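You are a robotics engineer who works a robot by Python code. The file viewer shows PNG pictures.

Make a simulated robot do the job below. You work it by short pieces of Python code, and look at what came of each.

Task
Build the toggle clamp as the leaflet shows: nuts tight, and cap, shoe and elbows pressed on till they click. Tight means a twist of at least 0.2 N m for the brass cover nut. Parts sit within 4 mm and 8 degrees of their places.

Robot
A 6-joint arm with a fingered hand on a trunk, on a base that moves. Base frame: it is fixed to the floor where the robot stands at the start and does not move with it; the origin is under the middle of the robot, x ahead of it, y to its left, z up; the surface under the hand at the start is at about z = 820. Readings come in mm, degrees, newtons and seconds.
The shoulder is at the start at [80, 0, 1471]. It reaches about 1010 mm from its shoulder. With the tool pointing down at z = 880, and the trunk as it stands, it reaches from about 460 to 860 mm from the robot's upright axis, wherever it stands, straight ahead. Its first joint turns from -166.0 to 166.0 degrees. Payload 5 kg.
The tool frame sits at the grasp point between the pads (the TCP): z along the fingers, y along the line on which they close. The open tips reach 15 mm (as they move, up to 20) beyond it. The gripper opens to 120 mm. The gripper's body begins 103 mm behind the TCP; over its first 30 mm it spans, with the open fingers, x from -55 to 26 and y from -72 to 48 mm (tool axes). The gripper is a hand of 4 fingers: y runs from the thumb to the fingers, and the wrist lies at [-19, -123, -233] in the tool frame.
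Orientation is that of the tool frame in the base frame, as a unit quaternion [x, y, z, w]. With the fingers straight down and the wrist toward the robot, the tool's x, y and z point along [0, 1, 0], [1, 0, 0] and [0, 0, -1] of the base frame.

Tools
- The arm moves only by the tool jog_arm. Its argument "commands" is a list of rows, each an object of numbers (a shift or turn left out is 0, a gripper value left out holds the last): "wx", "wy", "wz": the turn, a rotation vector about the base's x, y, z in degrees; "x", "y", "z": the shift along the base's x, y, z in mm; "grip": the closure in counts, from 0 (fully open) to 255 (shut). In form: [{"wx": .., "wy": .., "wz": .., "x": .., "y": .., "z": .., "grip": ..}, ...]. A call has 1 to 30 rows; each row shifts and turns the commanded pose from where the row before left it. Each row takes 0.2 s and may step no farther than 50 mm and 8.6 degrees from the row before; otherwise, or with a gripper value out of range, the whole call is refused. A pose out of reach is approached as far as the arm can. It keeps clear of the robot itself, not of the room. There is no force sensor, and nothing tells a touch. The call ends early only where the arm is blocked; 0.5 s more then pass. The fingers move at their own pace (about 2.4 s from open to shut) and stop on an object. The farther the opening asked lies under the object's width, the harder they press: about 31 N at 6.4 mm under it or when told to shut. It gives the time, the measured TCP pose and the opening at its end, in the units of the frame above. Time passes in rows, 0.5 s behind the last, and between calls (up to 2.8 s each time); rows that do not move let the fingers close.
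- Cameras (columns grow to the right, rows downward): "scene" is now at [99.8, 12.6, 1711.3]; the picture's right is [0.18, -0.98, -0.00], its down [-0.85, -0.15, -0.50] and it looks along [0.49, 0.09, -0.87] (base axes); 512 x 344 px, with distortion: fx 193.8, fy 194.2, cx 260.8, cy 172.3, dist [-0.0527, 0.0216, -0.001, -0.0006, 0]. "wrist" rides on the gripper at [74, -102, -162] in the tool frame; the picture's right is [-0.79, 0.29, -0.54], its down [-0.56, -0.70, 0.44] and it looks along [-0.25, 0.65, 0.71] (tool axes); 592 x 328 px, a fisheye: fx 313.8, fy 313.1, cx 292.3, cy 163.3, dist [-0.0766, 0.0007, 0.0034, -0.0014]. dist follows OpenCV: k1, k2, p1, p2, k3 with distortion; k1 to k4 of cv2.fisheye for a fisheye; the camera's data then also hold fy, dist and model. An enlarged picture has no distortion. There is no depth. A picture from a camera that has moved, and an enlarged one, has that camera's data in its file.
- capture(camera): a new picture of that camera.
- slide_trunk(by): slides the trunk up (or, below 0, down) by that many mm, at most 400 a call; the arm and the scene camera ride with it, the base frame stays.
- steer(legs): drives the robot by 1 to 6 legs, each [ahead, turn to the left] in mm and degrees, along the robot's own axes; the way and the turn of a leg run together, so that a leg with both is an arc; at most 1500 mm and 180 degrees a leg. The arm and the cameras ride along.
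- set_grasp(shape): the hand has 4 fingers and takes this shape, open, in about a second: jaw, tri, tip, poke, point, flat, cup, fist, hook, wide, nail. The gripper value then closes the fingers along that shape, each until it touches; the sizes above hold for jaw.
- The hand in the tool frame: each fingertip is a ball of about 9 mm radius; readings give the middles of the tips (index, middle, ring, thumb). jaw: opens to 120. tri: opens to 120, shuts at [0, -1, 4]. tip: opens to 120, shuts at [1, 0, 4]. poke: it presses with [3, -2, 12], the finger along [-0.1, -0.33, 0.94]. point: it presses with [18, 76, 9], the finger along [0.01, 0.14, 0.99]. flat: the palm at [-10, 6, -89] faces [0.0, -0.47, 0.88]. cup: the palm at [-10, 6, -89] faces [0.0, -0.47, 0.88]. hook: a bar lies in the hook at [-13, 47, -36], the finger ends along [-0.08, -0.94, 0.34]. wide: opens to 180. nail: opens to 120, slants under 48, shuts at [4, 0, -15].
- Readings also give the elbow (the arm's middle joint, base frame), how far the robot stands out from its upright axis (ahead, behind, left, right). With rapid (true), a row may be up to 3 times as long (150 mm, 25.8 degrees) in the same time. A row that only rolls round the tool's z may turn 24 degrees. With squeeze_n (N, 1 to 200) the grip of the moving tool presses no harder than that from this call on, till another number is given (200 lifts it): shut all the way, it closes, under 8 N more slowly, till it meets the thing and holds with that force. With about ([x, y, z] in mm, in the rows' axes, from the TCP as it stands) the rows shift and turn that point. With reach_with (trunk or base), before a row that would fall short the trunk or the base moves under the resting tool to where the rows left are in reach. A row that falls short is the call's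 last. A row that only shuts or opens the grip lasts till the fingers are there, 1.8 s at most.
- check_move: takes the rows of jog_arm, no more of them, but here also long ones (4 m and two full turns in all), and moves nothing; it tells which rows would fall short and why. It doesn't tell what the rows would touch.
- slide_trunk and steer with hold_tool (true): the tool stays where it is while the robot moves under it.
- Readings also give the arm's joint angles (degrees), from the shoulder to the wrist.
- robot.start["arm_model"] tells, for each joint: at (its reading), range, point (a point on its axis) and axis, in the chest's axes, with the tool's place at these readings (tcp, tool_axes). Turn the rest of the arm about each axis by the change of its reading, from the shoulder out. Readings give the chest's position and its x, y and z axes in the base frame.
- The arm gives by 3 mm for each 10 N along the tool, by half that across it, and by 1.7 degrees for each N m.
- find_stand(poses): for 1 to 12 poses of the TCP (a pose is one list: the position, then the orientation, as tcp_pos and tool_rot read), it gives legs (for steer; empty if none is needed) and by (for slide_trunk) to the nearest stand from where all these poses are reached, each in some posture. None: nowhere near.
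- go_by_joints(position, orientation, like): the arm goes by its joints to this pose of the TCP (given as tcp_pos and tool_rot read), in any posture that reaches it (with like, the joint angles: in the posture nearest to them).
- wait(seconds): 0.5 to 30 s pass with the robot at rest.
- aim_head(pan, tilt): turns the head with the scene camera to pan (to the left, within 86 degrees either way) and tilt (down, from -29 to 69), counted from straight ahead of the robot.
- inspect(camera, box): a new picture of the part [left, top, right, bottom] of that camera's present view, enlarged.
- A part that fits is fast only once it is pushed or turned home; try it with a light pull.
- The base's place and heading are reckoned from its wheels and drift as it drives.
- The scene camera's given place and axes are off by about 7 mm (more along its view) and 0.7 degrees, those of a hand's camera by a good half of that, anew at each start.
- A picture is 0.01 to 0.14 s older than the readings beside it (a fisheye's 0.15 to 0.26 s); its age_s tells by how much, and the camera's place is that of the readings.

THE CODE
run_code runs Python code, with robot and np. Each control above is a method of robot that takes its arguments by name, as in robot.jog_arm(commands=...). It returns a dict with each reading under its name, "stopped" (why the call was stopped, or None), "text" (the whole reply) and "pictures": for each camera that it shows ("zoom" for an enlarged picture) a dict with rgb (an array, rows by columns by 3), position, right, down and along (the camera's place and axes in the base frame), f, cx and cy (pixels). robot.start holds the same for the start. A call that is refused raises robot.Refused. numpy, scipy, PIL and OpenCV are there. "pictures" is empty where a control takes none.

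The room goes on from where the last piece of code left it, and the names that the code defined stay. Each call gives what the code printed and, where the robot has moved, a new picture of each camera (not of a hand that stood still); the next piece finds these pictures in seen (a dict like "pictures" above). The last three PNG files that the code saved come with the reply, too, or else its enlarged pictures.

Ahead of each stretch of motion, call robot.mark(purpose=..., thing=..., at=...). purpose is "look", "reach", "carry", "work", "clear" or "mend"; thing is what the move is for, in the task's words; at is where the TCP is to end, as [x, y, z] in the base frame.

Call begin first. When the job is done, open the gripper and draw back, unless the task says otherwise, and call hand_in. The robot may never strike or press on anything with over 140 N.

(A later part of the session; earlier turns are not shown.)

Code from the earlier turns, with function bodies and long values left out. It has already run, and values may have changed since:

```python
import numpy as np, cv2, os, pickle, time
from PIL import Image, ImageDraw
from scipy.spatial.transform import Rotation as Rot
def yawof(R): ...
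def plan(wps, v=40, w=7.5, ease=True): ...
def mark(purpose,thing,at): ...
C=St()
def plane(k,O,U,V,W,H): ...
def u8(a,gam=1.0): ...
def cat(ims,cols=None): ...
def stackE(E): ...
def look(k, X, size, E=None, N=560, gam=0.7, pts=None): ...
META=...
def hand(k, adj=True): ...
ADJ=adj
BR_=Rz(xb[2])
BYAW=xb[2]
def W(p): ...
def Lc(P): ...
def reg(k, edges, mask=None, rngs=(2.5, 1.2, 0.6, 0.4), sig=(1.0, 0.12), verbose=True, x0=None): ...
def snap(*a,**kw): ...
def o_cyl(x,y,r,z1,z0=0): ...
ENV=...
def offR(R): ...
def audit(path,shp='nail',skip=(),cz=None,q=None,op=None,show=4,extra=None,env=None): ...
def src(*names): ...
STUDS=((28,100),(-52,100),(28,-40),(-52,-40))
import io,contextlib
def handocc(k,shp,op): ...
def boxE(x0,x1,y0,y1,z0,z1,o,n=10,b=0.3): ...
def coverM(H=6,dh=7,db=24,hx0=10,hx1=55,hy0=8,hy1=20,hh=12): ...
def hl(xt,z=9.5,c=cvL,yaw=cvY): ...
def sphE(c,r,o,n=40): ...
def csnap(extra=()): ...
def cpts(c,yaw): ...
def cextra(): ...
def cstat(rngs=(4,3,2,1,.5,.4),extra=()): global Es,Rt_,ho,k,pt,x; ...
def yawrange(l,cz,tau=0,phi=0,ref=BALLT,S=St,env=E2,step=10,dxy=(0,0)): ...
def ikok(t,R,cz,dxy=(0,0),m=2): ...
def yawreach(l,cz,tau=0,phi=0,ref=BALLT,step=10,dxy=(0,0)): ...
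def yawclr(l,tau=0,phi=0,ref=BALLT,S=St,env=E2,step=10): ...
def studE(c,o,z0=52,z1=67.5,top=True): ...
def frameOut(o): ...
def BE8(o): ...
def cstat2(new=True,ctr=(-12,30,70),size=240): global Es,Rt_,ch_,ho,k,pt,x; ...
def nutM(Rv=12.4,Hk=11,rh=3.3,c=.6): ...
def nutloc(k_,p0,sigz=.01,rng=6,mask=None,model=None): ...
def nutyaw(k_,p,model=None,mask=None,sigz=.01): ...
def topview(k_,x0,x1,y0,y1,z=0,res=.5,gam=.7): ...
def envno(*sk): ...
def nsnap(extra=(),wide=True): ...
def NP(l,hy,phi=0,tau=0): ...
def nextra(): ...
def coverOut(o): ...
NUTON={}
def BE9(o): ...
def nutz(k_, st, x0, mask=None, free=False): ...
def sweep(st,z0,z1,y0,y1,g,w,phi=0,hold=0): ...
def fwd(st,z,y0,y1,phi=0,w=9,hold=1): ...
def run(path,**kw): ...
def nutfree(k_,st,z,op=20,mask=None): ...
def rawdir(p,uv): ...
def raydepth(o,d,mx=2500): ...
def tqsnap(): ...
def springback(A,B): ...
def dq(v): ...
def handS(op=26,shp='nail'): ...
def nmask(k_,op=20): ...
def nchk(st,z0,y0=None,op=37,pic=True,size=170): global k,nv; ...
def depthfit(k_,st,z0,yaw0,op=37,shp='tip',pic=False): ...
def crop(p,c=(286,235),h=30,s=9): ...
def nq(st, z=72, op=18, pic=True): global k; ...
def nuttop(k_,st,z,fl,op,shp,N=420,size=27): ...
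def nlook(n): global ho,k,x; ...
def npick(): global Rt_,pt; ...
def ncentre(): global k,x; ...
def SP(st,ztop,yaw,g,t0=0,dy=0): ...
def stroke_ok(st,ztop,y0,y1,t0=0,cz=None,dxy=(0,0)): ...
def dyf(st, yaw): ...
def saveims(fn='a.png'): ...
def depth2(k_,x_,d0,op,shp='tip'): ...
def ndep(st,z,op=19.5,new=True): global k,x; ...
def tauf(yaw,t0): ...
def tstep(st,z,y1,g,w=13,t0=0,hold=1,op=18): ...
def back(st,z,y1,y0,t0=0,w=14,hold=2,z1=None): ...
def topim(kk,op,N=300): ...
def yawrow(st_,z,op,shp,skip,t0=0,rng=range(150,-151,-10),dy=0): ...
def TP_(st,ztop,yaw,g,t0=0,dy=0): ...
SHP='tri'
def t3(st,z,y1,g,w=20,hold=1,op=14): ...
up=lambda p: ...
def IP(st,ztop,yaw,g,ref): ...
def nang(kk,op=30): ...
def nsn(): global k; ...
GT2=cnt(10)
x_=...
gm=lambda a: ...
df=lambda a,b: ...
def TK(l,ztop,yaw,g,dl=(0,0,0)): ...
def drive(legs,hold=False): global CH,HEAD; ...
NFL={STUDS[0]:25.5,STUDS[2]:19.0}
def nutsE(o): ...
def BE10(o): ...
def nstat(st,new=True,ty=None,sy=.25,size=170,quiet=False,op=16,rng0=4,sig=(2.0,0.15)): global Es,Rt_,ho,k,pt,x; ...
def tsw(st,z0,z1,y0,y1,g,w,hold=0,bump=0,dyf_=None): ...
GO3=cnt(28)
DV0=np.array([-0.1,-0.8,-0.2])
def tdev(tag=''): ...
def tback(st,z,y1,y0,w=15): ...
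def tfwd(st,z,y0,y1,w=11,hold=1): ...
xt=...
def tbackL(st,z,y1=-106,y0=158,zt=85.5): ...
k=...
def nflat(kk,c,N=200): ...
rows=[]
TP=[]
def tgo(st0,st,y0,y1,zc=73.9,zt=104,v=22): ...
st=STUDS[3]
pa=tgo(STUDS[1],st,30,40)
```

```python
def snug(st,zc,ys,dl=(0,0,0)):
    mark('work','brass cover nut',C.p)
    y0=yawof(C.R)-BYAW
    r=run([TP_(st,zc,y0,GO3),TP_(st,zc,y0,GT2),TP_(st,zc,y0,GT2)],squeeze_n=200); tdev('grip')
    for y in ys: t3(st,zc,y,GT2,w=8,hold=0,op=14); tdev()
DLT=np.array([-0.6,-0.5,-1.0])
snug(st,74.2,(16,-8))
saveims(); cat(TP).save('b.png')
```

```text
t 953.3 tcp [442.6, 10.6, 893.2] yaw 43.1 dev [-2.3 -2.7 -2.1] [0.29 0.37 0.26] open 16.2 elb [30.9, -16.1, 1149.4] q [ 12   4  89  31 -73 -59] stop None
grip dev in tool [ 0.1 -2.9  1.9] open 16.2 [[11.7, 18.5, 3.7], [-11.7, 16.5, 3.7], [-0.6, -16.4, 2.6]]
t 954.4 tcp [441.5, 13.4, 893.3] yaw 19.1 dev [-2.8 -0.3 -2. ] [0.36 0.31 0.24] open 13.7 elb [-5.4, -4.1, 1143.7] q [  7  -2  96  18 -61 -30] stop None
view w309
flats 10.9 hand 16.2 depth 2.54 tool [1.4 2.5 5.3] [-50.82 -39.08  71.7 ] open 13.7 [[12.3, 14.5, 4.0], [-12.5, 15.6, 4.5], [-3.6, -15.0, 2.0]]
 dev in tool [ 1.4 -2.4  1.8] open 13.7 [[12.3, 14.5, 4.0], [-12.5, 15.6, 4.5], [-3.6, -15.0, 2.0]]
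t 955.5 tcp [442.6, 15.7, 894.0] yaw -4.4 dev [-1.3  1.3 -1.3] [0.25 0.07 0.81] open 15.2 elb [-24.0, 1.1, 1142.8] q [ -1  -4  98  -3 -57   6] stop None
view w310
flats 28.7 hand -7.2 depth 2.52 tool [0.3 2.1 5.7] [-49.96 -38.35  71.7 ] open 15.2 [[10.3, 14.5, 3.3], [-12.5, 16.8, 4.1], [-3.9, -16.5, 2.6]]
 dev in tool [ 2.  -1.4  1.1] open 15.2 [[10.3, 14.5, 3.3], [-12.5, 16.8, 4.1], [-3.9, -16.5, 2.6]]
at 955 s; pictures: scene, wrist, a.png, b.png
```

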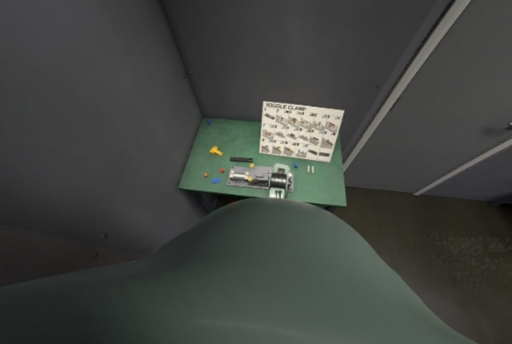

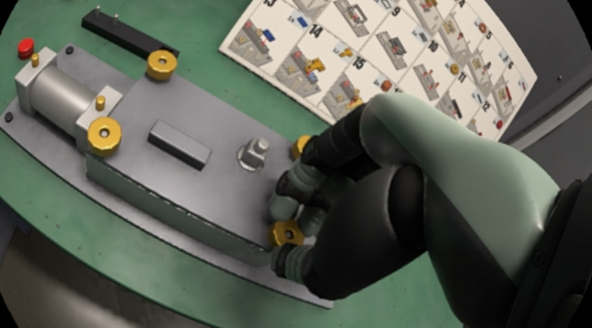

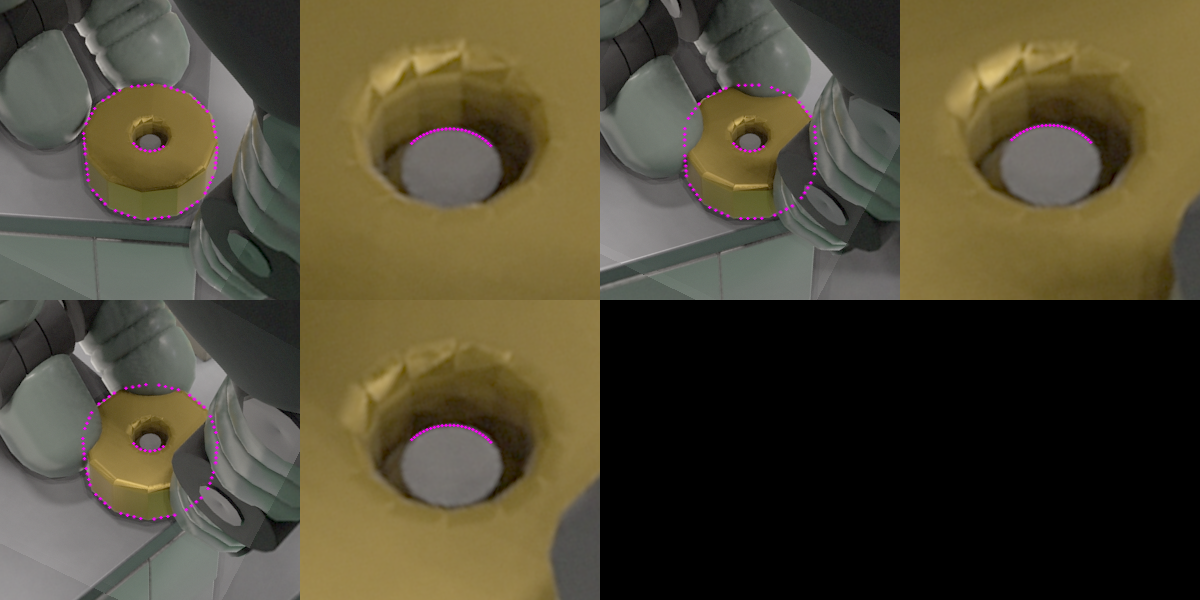

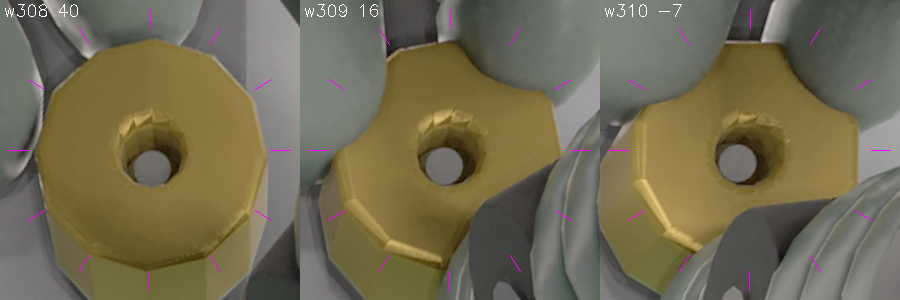

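```python
IMS=[]; TP=[]
t3(st,74.2,-20,GT2,w=6,hold=0,op=14); tdev()
pa=[(C.p,C.R,GO3),TP_(st,78,-20,GO3),TP_(st,86,-18,GO3),TP_(st,95,-12,GO3)]
mark('clear','brass cover nut',pa[-1][0]); r=run(pa,quiet=True)
st=STUDS[2]; DLT=np.array([-0.3,-0.3,-1.2])
pa=tgo(STUDS[3],st,-12,50,zc=74.2,zt=103)
audit(pa,'tri',op=27,skip=('sFR','nutFR'),show=3)
mark('reach','brass cover nut',pa[-1][0])
r=run(pa); tdev('free'); d=ndep(st,71.7,27); TP.append(topim(k,27))
saveims(); cat(TP).save('b.png')
```

```text
t 956.4 tcp [442.7, 15.8, 894.3] yaw -16.3 dev [-1.1  1.1 -1. ] [ 0.46 -0.23  0.93] open 14.4 elb [-23.0, -0.9, 1143.1] q [ -5  -4  98 -14 -59  25] stop None
view w311
flats 19.8 hand -19.1 depth 2.54 tool [0.2 2.2 6. ] [-50.42 -39.22  71.7 ] open 14.4 [[12.5, 14.3, 2.8], [-11.4, 16.5, 4.1], [-2.5, -15.8, 3.0]]
 dev in tool [ 1.5 -1.5  0.8] open 14.4 [[12.5, 14.3, 2.8], [-11.4, 16.5, 4.1], [-2.5, -15.8, 3.0]]
margins [153.5  62.3  45.6 129.7  40.5 102.8] err 0.01 max step [ 2.3  3.3  5.   6.1  2.2 10.1]
rows 16 [(3.9, 'index', 'frame', 13), (11.1, 'thumb', 'nutNR', 0), (16.4, 'thumb', 'sNR', 1)]
t 961.8 tcp [524.2, 16.2, 893.6] yaw 53.0 dev [-0.6 -0.7 -1.9] [0.15 0.43 0.21] open 26.8 elb [135.7, -33.4, 1178.7] q [ 11  19  69  34 -73 -69] stop None
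free dev in tool [ 0.5 -0.2  1.7] open 26.8 [[12.4, 21.8, 5.4], [-10.6, 23.3, 5.5], [0.4, -23.8, 3.6]]
view w312
flats 2.9 hand 50.2 depth 2.78 tool [2.4 1.2 5. ] [ 28.13 -39.18  71.7 ] open 26.8 [[12.4, 21.8, 5.4], [-10.6, 23.3, 5.5], [0.4, -23.8, 3.6]]
at 962 s; pictures: scene, wrist, a.png, b.png
```

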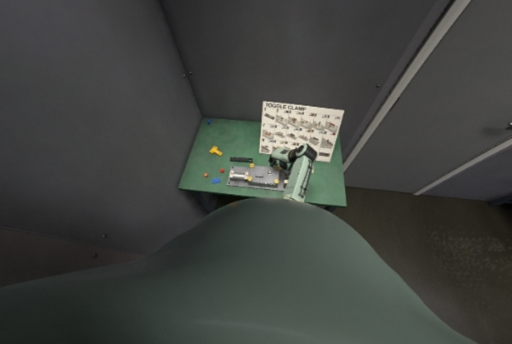

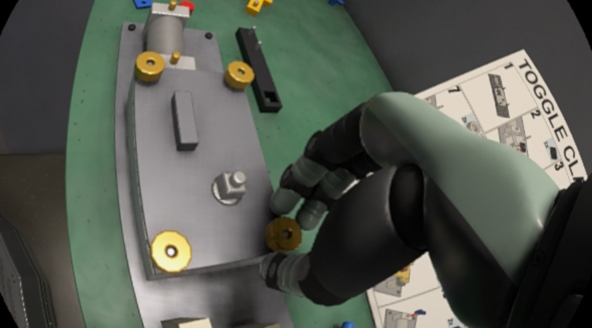

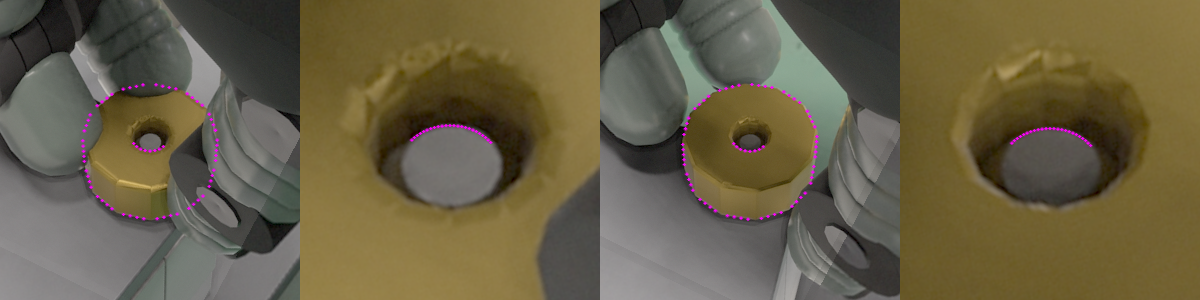

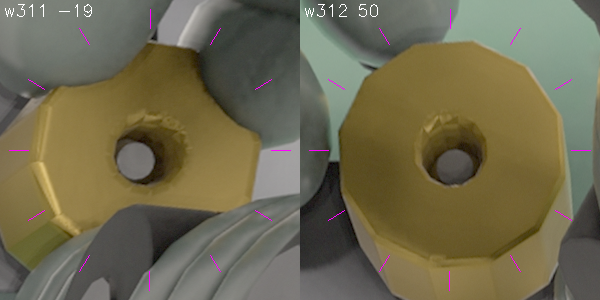

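```python
st=STUDS[2]
print(yawof(C.R)-BYAW, Lc(C.p), DV0)
import inspect
def ydev():
    Rm=Rot.from_quat(C.r['tool_rot']).as_matrix()
    return np.degrees(Rot.from_matrix(Rm@C.R.T).as_rotvec())
print('free',ydev().round(2))
IMS=[]
snug(st,74.7,(26,2))
print(ydev().round(2))
saveims()
```

```text
49.99999999999999 [ 29.9  -41.71  79.14] [-0.1 -0.8 -0.2]
free [0.15 0.43 0.21]
t 963.5 tcp [521.8, 16.0, 893.7] yaw 53.2 dev [-3.  -0.9 -2.3] [0.07 0.58 0.35] open 15.5 elb [132.1, -31.8, 1178.6] q [ 11  19  69  34 -73 -70] stop None
grip dev in tool [ 2.2 -1.8  2.1] open 15.5 [[12.1, 16.1, 4.5], [-13.0, 15.5, 4.0], [-0.4, -15.1, 3.2]]
t 964.6 tcp [520.4, 18.3, 893.9] yaw 29.7 dev [-3.7  1.  -2.1] [0.69 0.26 0.93] open 13.6 elb [88.0, -17.6, 1158.7] q [  8  12  79  25 -63 -43] stop None
view w313
flats 21.6 hand 27.0 depth 2.52 tool [-0.1  2.5  4.8] [ 28.88 -38.93  71.7 ] open 13.6 [[11.3, 16.8, 4.2], [-12.7, 16.6, 4.6], [-5.1, -14.3, 2.6]]
 dev in tool [ 3.3 -2.3  1.9] open 13.6 [[11.3, 16.8, 4.2], [-12.7, 16.6, 4.6], [-5.1, -14.3, 2.6]]
t 965.7 tcp [522.5, 16.0, 894.6] yaw 5.5 dev [-1.1 -1.8 -1.4] [0.4 0.1 0.7] open 13.8 elb [60.8, -3.7, 1153.7] q [  2   8  85   6 -56  -9] stop None
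view w314
flats 21.2 hand 2.7 depth 2.40 tool [4.1 1.9 6. ] [ 29.49 -38.6   71.7 ] open 13.8 [[12.2, 18.3, 3.6], [-13.1, 11.3, 2.5], [-5.7, -14.9, 2.6]]
 dev in tool [-0.9 -1.1  1.2] open 13.8 [[12.2, 18.3, 3.6], [-13.1, 11.3, 2.5], [-5.7, -14.9, 2.6]]
[0.4 0.1 0.7]
at 966 s; pictures: scene, wrist, a.png
```

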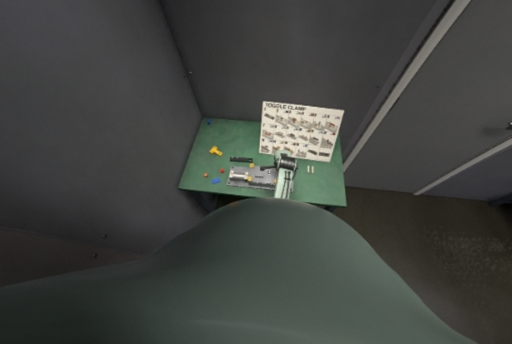

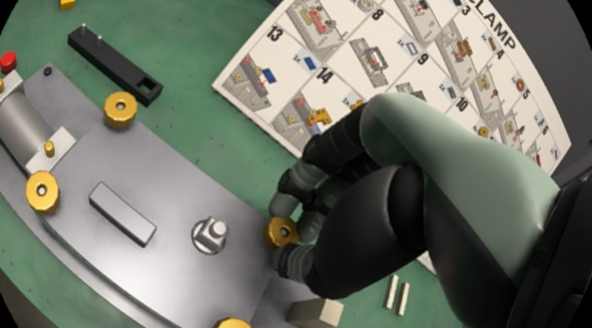

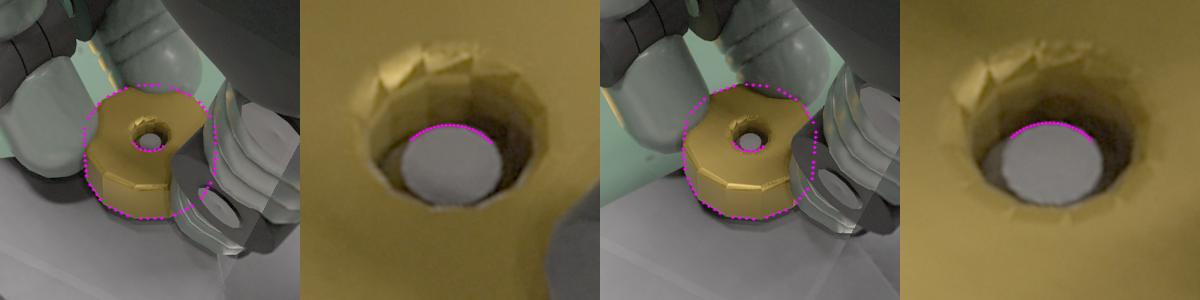

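```python
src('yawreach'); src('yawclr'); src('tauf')
NFL[STUDS[2]]=21.2
st0=STUDS[2]; st=STUDS[0]
y0=yawof(C.R)-BYAW
for y1 in (30,50,70):
    rel=[(C.p,C.R,GO3),TP_(st0,78,y0,GO3),TP_(st0,86,y0+2,GO3),TP_(st0,95,y0+6,GO3)]
    sv=(C.p.copy(),C.R.copy(),C.g); C.p,C.R,C.g=rel[-1]
    pa=rel+tgo(st0,st,y0+6,y1,zc=74.5); C.p,C.R,C.g=sv
    tw=[TP_(st,74.5,y,GT2) for y in np.arange(y1,y1-73,-8)]
    print(y1); audit(pa+tw,'tri',skip=('nutFR','nutFL','studFR','studFL'),show=6)
print(ENV.keys() if hasattr(ENV,'keys') else ENV)
```

```text
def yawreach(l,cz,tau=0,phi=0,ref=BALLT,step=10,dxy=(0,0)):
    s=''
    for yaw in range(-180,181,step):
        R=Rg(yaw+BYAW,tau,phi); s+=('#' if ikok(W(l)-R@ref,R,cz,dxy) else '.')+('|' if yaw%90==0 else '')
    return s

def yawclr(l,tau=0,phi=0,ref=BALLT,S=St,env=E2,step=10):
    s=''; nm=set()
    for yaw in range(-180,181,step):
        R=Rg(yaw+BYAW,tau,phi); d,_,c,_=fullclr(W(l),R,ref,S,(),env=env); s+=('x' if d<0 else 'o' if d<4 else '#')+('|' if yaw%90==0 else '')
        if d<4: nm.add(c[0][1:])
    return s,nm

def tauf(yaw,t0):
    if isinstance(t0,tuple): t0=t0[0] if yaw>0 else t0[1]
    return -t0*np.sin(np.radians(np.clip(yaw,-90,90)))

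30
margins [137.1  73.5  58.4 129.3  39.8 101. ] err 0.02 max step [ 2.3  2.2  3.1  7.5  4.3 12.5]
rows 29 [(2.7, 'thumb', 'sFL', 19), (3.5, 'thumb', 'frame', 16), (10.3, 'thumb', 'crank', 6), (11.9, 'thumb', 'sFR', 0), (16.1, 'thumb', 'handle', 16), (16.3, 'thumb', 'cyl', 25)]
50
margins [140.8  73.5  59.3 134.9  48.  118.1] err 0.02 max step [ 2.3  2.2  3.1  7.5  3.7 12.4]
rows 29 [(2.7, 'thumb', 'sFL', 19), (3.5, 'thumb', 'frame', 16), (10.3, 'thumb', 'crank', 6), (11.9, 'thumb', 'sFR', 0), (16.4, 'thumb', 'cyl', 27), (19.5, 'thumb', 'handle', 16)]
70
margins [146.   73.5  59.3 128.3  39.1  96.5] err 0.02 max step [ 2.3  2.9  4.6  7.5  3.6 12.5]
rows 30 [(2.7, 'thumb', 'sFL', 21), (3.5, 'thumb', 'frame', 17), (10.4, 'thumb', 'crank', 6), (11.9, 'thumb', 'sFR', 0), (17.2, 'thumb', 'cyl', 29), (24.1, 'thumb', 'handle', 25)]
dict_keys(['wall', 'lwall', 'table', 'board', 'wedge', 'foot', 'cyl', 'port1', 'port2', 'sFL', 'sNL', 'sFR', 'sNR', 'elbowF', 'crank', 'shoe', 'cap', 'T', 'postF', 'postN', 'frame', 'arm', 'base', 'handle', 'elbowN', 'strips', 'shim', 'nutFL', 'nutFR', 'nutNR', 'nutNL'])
at 966 s; pictures: none, as the robot has not moved
```

```python
mark('clear','brass cover nut',W((*st0,95)))
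y1=40
r=run([(C.p,C.R,GO3)])
rel=[TP_(st0,78,y0,GO3),TP_(st0,86,y0+2,GO3),TP_(st0,95,y0+6,GO3)]
sv=(C.p.copy(),C.R.copy(),C.g); C.p,C.R,C.g=rel[-1]
pa=rel+tgo(st0,st,y0+6,y1,zc=74.7); C.p,C.R,C.g=sv
mark('reach','brass cover nut',pa[-1][0])
r=run(pa); IMS=[]
d=ndep(st,71.7,28); print(ydev().round(2))
k2=snap([(W((*s_,69)),40) for s_ in STUDS],wide=True)
ims=[]
for s_ in STUDS[1:]:
    try:
        f_,im=nflat(k2,s_); print(s_,round(f_,1)); ims.append(im)
    except Exception as e: print(s_,e)
saveims()
from PIL import Image
Image.fromarray(cat(ims)).save('b.png')
```

```text
t 967.2 tcp [522.9, 16.9, 894.6] yaw 5.1 dev [-0.7 -0.9 -1.4] [0.32 0.18 0.29] open 27.1 elb [60.8, -3.7, 1153.7] q [  2   8  85   5 -56  -8] stop None
t 971.0 tcp [515.5, 156.4, 895.8] yaw 43.3 dev [-2.1 -0.5 -0.2] [0.03 0.36 0.52] open 28.1 elb [104.2, 17.8, 1166.0] q [ -7  14  76  24 -62 -42] stop None
view w315
flats 6.8 hand 40.6 depth 2.77 tool [0.9 2.8 7.2] [ 29.4  101.64  71.7 ] open 28.1 [[12.3, 23.9, 5.1], [-12.1, 22.7, 3.4], [-0.4, -24.4, 3.7]]
[0.03 0.36 0.52]
view w316
(-52, 100) 10.5
(28, -40) 25.6
(-52, -40) 19.6
Traceback (most recent call last):
  File "code419", line 18, in <module>
    Image.fromarray(cat(ims)).save('b.png')
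    ~~~~~~~~~~~~~~~^^^^^^^^^^
TypeError: a bytes-like object is required, not 'Image'
at 971 s; pictures: scene, wrist, a.png
```

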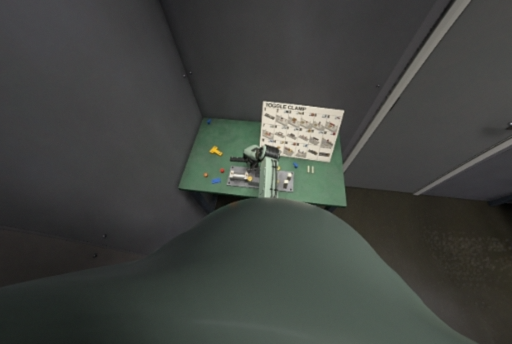

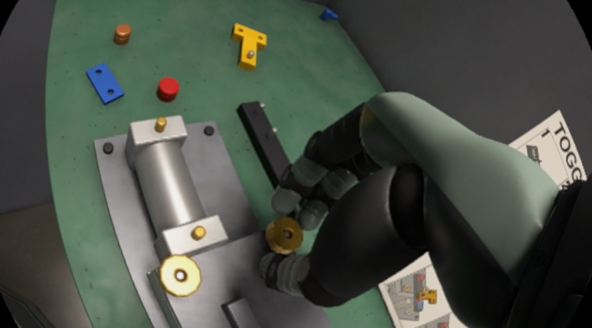

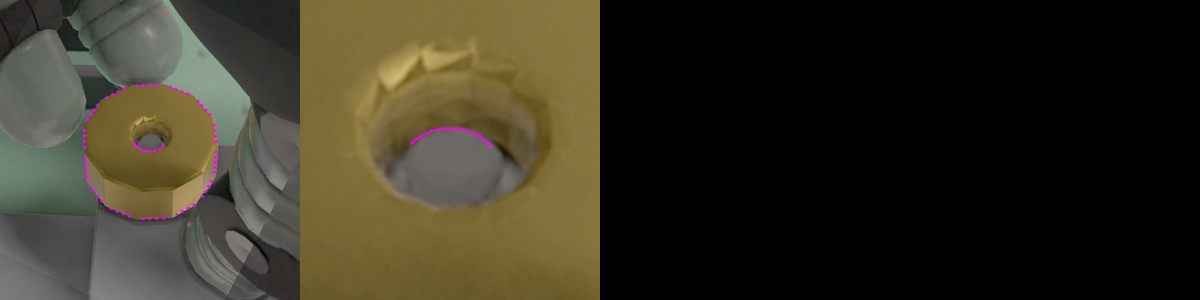

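```python
cat(ims).save('b.png')
DLT=DLT-(C.R@np.array([0.1,1.0,1.3])); print(DLT)
IMS=[]
snug(st,74.7,(16,-8))
print(ydev().round(2))
saveims()
```

```text
[-0.97 -1.05  0.1 ]
t 973.6 tcp [517.6, 156.2, 894.2] yaw 43.3 dev [-0.7 -1.4 -0.5] [0.03 0.36 0.52] open 15.2 elb [107.2, 17.7, 1165.3] q [ -7  14  76  24 -61 -42] stop None
grip dev in tool [-0.  -0.8  0.3] open 15.2 [[10.3, 16.3, 4.9], [-12.1, 14.9, 3.7], [-1.3, -17.8, 3.3]]
t 974.7 tcp [516.4, 156.8, 893.5] yaw 19.5 dev [-1.3 -1.2 -1.2] [0.36 0.31 0.72] open 12.4 elb [72.2, 21.0, 1158.5] q [-12  10  82   6 -55  -8] stop None
view w317
flats 4.9 hand 16.7 depth 2.46 tool [2.3 1.4 5.1] [ 29.72 101.64  71.7 ] open 12.4 [[12.0, 15.0, 5.4], [-11.5, 13.9, 2.9], [-4.8, -16.7, 2.8]]
 dev in tool [ 0.  -1.2  1. ] open 12.4 [[12.0, 15.0, 5.4], [-11.5, 13.9, 2.9], [-4.8, -16.7, 2.8]]
t 975.8 tcp [517.2, 162.7, 894.9] yaw -4.8 dev [-0.1  4.   0.2] [0.57 0.06 0.41] open 13.7 elb [70.7, 37.2, 1154.6] q [-20  10  82 -16 -58  29] stop None
view w318
flats 1.1 hand -7.5 depth 2.55 tool [-0.8  1.6  6.2] [ 30.92 103.03  71.7 ] open 13.7 [[10.3, 12.1, 3.7], [-12.8, 15.8, 4.3], [8.0, -13.6, 3.1]]
 dev in tool [ 4.8 -0.4 -0.4] open 13.7 [[10.3, 12.1, 3.7], [-12.8, 15.8, 4.3], [8.0, -13.6, 3.1]]
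[0.57 0.06 0.41]
at 976 s; pictures: scene, wrist, b.png, a.png
```

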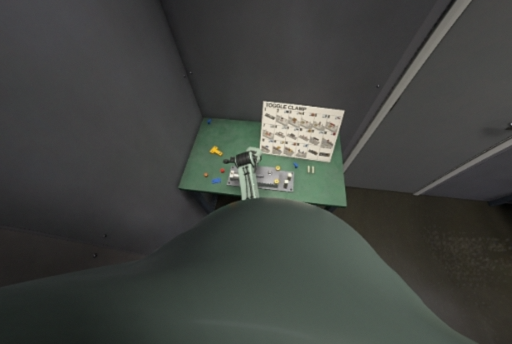

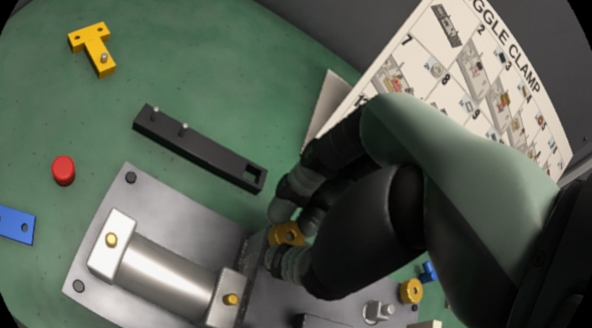

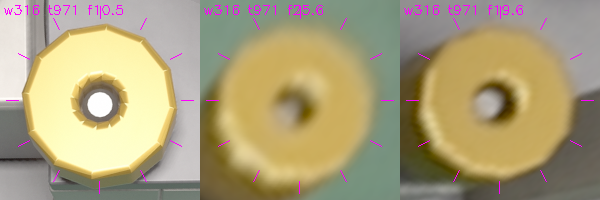

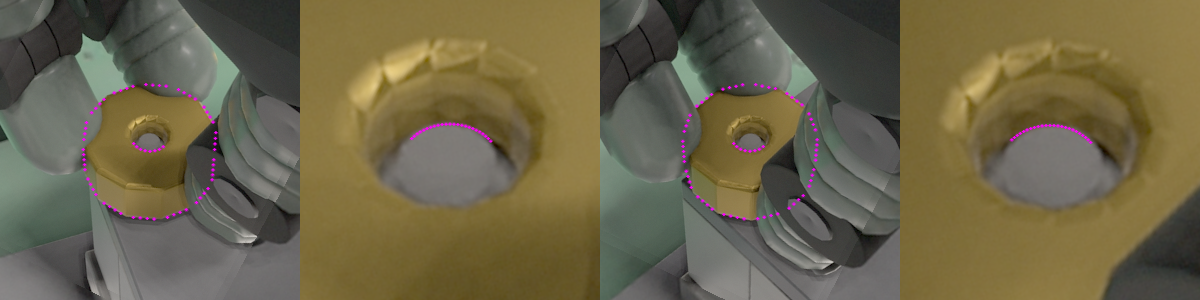

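```python
mark('work','brass cover nut',C.p)
pa=[(C.p,C.R,GO3),TP_(st,75.2,-6,GO3),TP_(st,75.2,8,GO3),TP_(st,75.2,24,GO3),TP_(st,75.2,24,GO3),TP_(st,75.2,24,GO3)]
r=run(pa[:1]); r=run(pa[1:]); IMS=[]
d=ndep(st,71.7,28); print(ydev().round(2)); tdev()
saveims()
```

```text
t 977.5 tcp [515.3, 157.8, 895.2] yaw -4.9 dev [-2.  -0.9  0.5] [0.42 0.22 0.24] open 29.6 elb [69.8, 34.1, 1155.7] q [-19  10  82 -16 -58  29] stop None
t 979.3 tcp [516.1, 157.1, 893.8] yaw 27.1 dev [-1.7 -0.8 -1.4] [0.18 0.29 0.26] open 29.6 elb [80.3, 21.3, 1155.8] q [-11  11  81  12 -56 -20] stop None
view w319
flats 3.8 hand 24.2 depth 2.71 tool [ 2.5 -1.3  5.5] [ 26.15 101.43  71.7 ] open 29.6 [[11.8, 23.4, 3.3], [-11.0, 21.5, 4.3], [0.6, -23.9, 3.3]]
[0.18 0.29 0.26]
 dev in tool [ 0.7 -1.4  1.2] open 29.6 [[11.8, 23.4, 3.3], [-11.0, 21.5, 4.3], [0.6, -23.9, 3.3]]
at 979 s; pictures: scene, wrist, a.png
```

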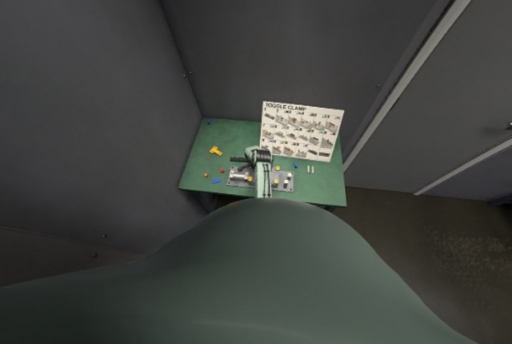

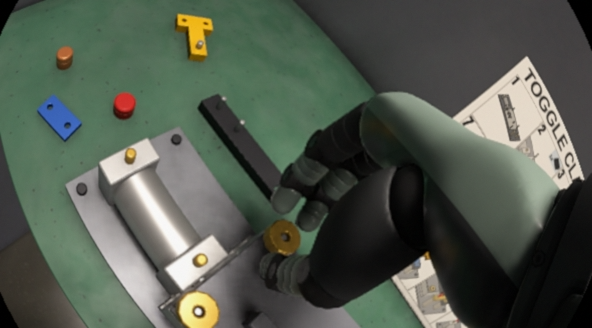

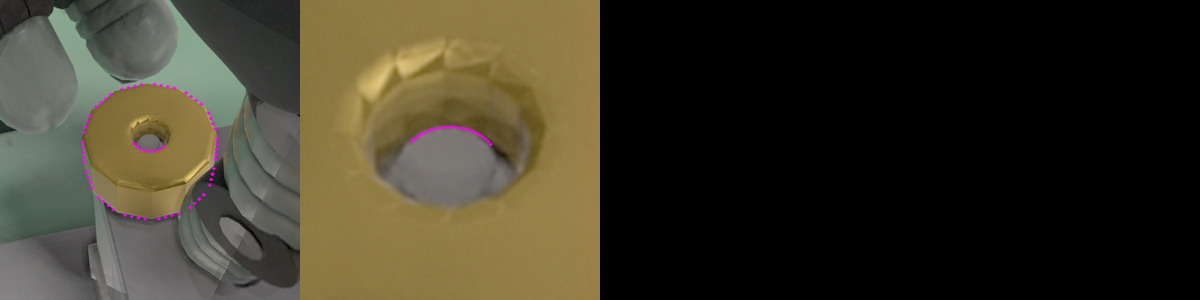

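```python
def regnow(spots=None,op=28,shp=None,extra=None,rng0=5,show=True,size=330,ctr=None,new=True,kk=None,verbose=True):
    global k
    if new: k=snap(spots or [(W((*c,62)),60) for c in STUDS]+[(W((-12,30,56)),200),(W((-26,121,58)),70),(W((-26,206,58)),90),(W((-51,-90,75)),50),(W((0,-107,56)),50),(W((0,0,65)),60)],wide=True)
    else: k=kk or k
    ADJ.pop(k,None); ho=handocc(k,shp or SHP,op)
    mk=(lambda k_,P: ho(k_,P)&extra(k_,P)) if extra else ho
    E=reg(k,BEM,mask=mk,rngs=(rng0,3,1.5,.8,.5,.3),verbose=verbose,sig=(2.5,0.2))
    print('ADJ',ADJ[k].round(2),'hand-cmd',(hand(k)[0]-C.p-offR(C.R)).round(1))
    if show:
        P,T=stackE(E); m=mk(k,P); look(k,W(ctr or (-12,100,50)),size,[(P[m],T[m])],N=1000).save('a.png')
    return E
BEM=BE10
E=regnow()
x_,xt,En=nutloc(k,W((*st,71.7)),rng=4,mask=nmask(k,28)); print(Lc(x_[:3]),xt)
print('w316'); E=regnow(new=False,kk='w316',show=False); x_,xt,En=nutloc(k,W((*st,71.7)),rng=4,mask=nmask(k,28)); print(Lc(x_[:3]),xt)
```

```text
view w320
x [ 2.26 -0.71  1.82 -0.07  0.18 -0.25] sd [0.22 0.15 0.2  0.05 0.07 0.02]
  w320 528/684 med 0.15
ADJ [ 2.26 -0.71  1.82 -0.07  0.18 -0.25] hand-cmd [ 1.9 -1.5 -0.8]
Traceback (most recent call last):
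  File "code423", line 13, in <module>
    E=regnow()
  File "code423", line 10, in regnow
    P,T=stackE(E); m=mk(k,P); look(k,W(ctr or (-12,100,50)),size,[(P[m],T[m])],N=1000).save('a.png')
                              ^^^^^^^^^^^^^^^^^^^^^^^^^^^^^^^^^^^^^^^^^^^^^^^^^^^^^^^^^^^^^
AttributeError: 'numpy.ndarray' object has no attribute 'save'. Did you mean: 'ravel'?
at 979 s; pictures: 4211_zoom.png, 4212_zoom.png, 4213_zoom.png
```

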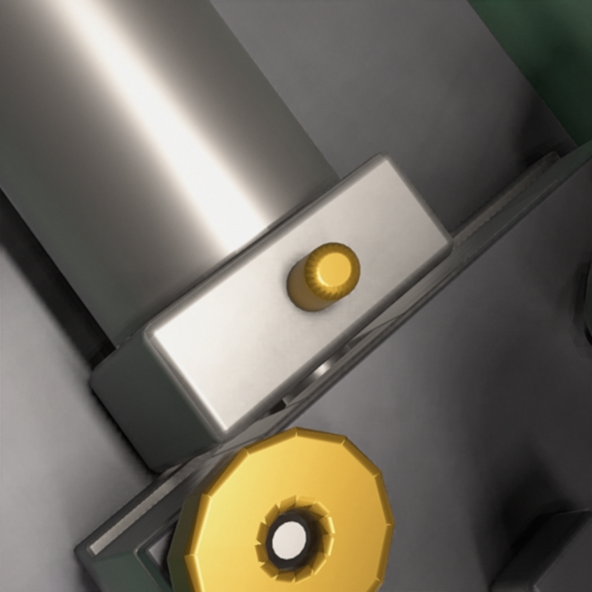

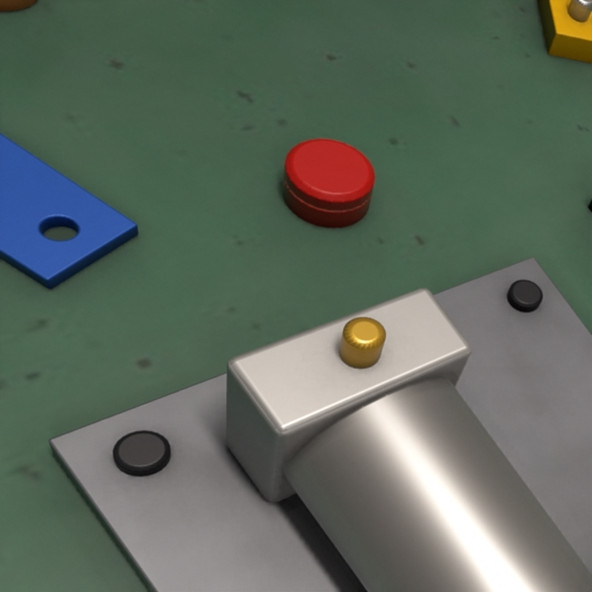

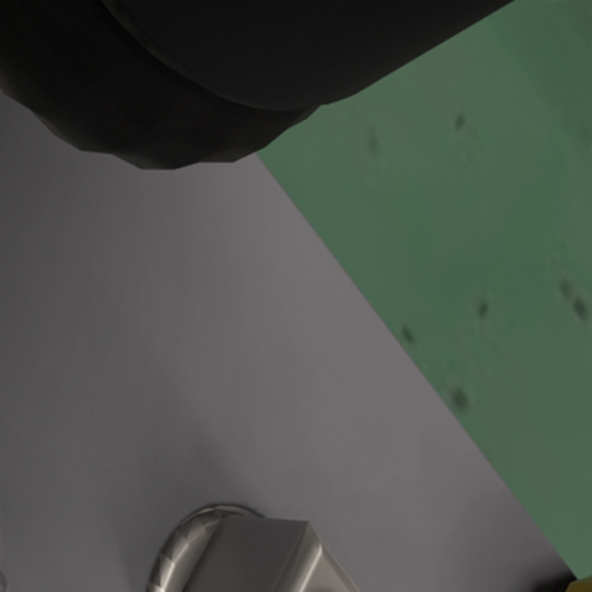

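```python
def regnow(spots=None,op=28,shp=None,extra=None,rng0=5,show=True,size=330,ctr=None,new=True,kk=None,verbose=True):
    global k
    if new: k=snap(spots or [(W((*c,62)),60) for c in STUDS]+[(W((-12,30,56)),200),(W((-26,121,58)),70),(W((-26,206,58)),90),(W((-51,-90,75)),50),(W((0,-107,56)),50),(W((0,0,65)),60)],wide=True)
    else: k=kk or k
    ADJ.pop(k,None); ho=handocc(k,shp or SHP,op)
    mk=(lambda k_,P: ho(k_,P)&extra(k_,P)) if extra else ho
    E=reg(k,BEM,mask=mk,rngs=(rng0,3,1.5,.8,.5,.3),verbose=verbose,sig=(2.5,0.2))
    print('ADJ',ADJ[k].round(2),'hand-cmd',(hand(k)[0]-C.p-offR(C.R)).round(1))
    if show:
        P,T=stackE(E); m=mk(k,P); cat([look(k,W(ctr or (-12,100,50)),size,[(P[m],T[m])],N=1000)]).save('a.png')
    return E
DLT=DLT-(C.R@np.array([0.8,-1.2,-0.2])); print(DLT)
IMS=[]
snug(st,75.2,(8,-8))
print(ydev().round(2))
saveims()
```

```text
[ 0.47 -1.23 -0.1 ]
t 981.1 tcp [514.6, 156.7, 894.3] yaw 26.9 dev [-1.8 -1.3 -1.1] [0.02 0.26 0.1 ] open 16.4 elb [80.7, 20.6, 1159.9] q [-11  10  81  12 -56 -20] stop None
grip dev in tool [ 0.3 -1.7  0.9] open 16.4 [[12.1, 15.3, 4.5], [-13.6, 15.4, 3.5], [0.9, -16.2, 2.4]]
t 982.0 tcp [514.3, 158.3, 894.5] yaw 11.0 dev [-1.8 -0.1 -0.9] [0.38 0.28 0.22] open 14.0 elb [66.7, 27.9, 1155.4] q [-15   9  82  -2 -55   5] stop None
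view w321
flats 1.4 hand 8.3 depth 2.51 tool [0.8 2.3 5.4] [ 28.71 101.54  71.7 ] open 14.0 [[11.8, 14.5, 3.8], [-12.0, 15.7, 4.4], [-3.7, -15.7, 1.9]]
 dev in tool [ 1.  -1.5  0.7] open 14.0 [[11.8, 14.5, 3.8], [-12.0, 15.7, 4.4], [-3.7, -15.7, 1.9]]
t 982.9 tcp [514.8, 159.3, 893.9] yaw -4.5 dev [-1.1  0.5 -1.5] [ 0.64 -0.19  0.73] open 14.6 elb [68.1, 36.7, 1156.1] q [-19   9  82 -16 -58  29] stop None
view w322
flats 0.4 hand -7.3 depth 2.43 tool [-0.4  1.7  5.5] [ 28.43 101.    71.7 ] open 14.6 [[11.8, 14.5, 3.8], [-12.0, 17.4, 4.3], [-5.7, -14.8, 2.0]]
 dev in tool [ 1.2 -1.1  1.3] open 14.6 [[11.8, 14.5, 3.8], [-12.0, 17.4, 4.3], [-5.7, -14.8, 2.0]]
[ 0.64 -0.19  0.73]
at 983 s; pictures: scene, wrist, a.png
```

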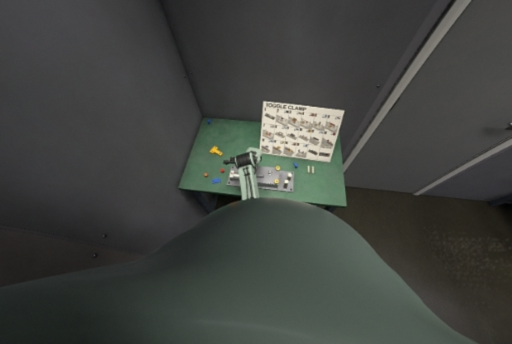

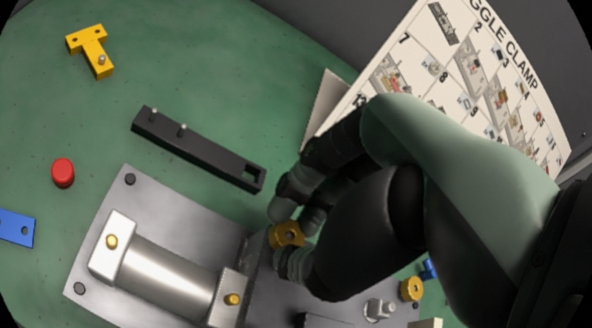

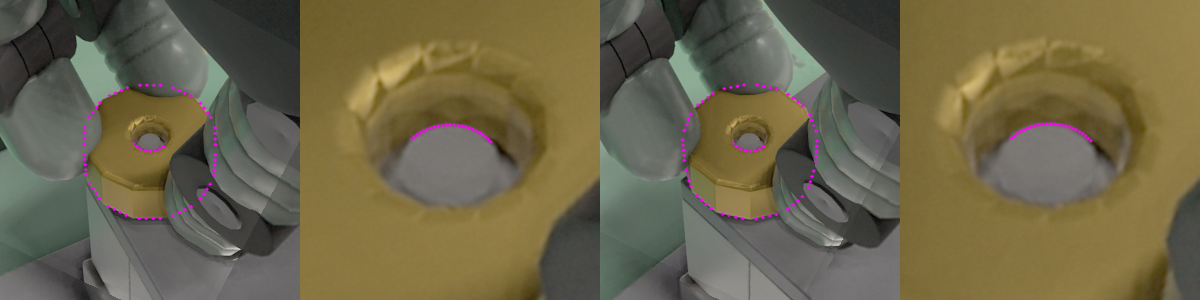

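```python
t3(st,75.2,-24,GT2,w=8,hold=0,op=14); tdev(); print(ydev().round(2)); saveims()
```

```text
t 983.8 tcp [516.2, 160.6, 894.6] yaw -20.4 dev [ 0.4  1.3 -0.8] [ 0.39 -0.57  0.82] open 14.7 elb [77.7, 48.9, 1163.8] q [-24  12  79 -27 -64  50] stop None
view w323
flats 23.1 hand -23.1 depth 2.58 tool [-1.1  2.6  6.8] [ 30.21 100.25  71.7 ] open 14.7 [[11.8, 14.5, 3.8], [-11.2, 18.6, 5.2], [-6.6, -15.3, 1.8]]
 dev in tool [ 2.2 -0.3  0.6] open 14.7 [[11.8, 14.5, 3.8], [-11.2, 18.6, 5.2], [-6.6, -15.3, 1.8]]
[ 0.39 -0.57  0.82]
at 984 s; pictures: scene, wrist, a.png
```

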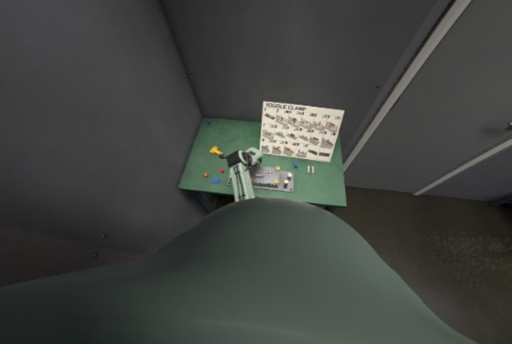

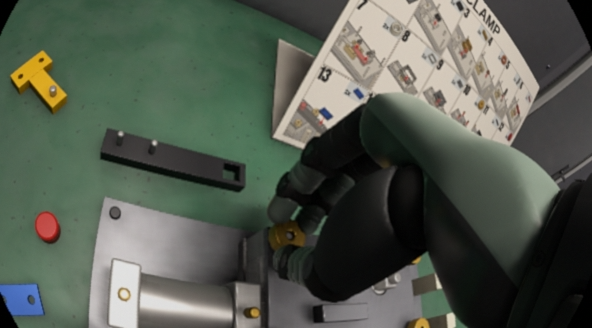

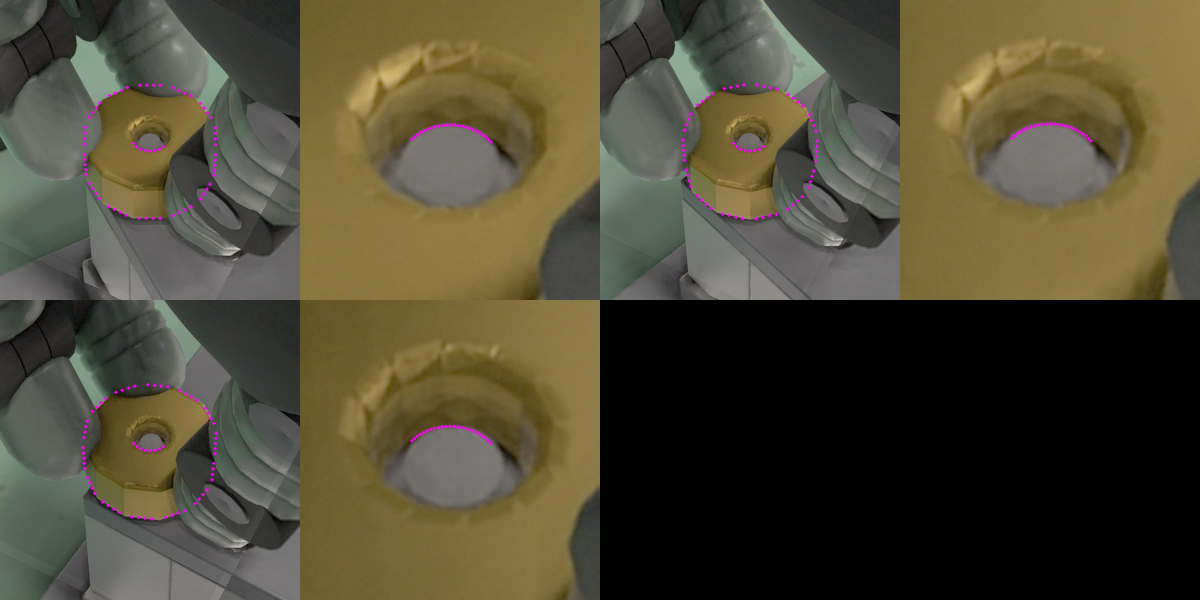

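```python
t3(st,75.2,-40,GT2,w=8,hold=0,op=14); tdev(); print(ydev().round(2)); IMS=IMS[-2:]; saveims()
```

```text
t 984.7 tcp [512.2, 156.5, 893.8] yaw -36.5 dev [-3.6 -3.3 -1.6] [ 0.31 -0.36  0.68] open 14.7 elb [96.9, 66.5, 1166.4] q [-26  15  74 -34 -73  68] stop None
view w324
flats 14.8 hand -39.3 depth 2.46 tool [3.4 2.4 5.9] [28.36 98.82 71.7 ] open 14.7 [[12.7, 18.3, 4.3], [-12.5, 9.4, 2.3], [-1.1, -15.0, 2.1]]
 dev in tool [-4.1 -1.3  1.4] open 14.7 [[12.7, 18.3, 4.3], [-12.5, 9.4, 2.3], [-1.1, -15.0, 2.1]]
[ 0.31 -0.36  0.68]
at 985 s; pictures: scene, wrist, a.png
```

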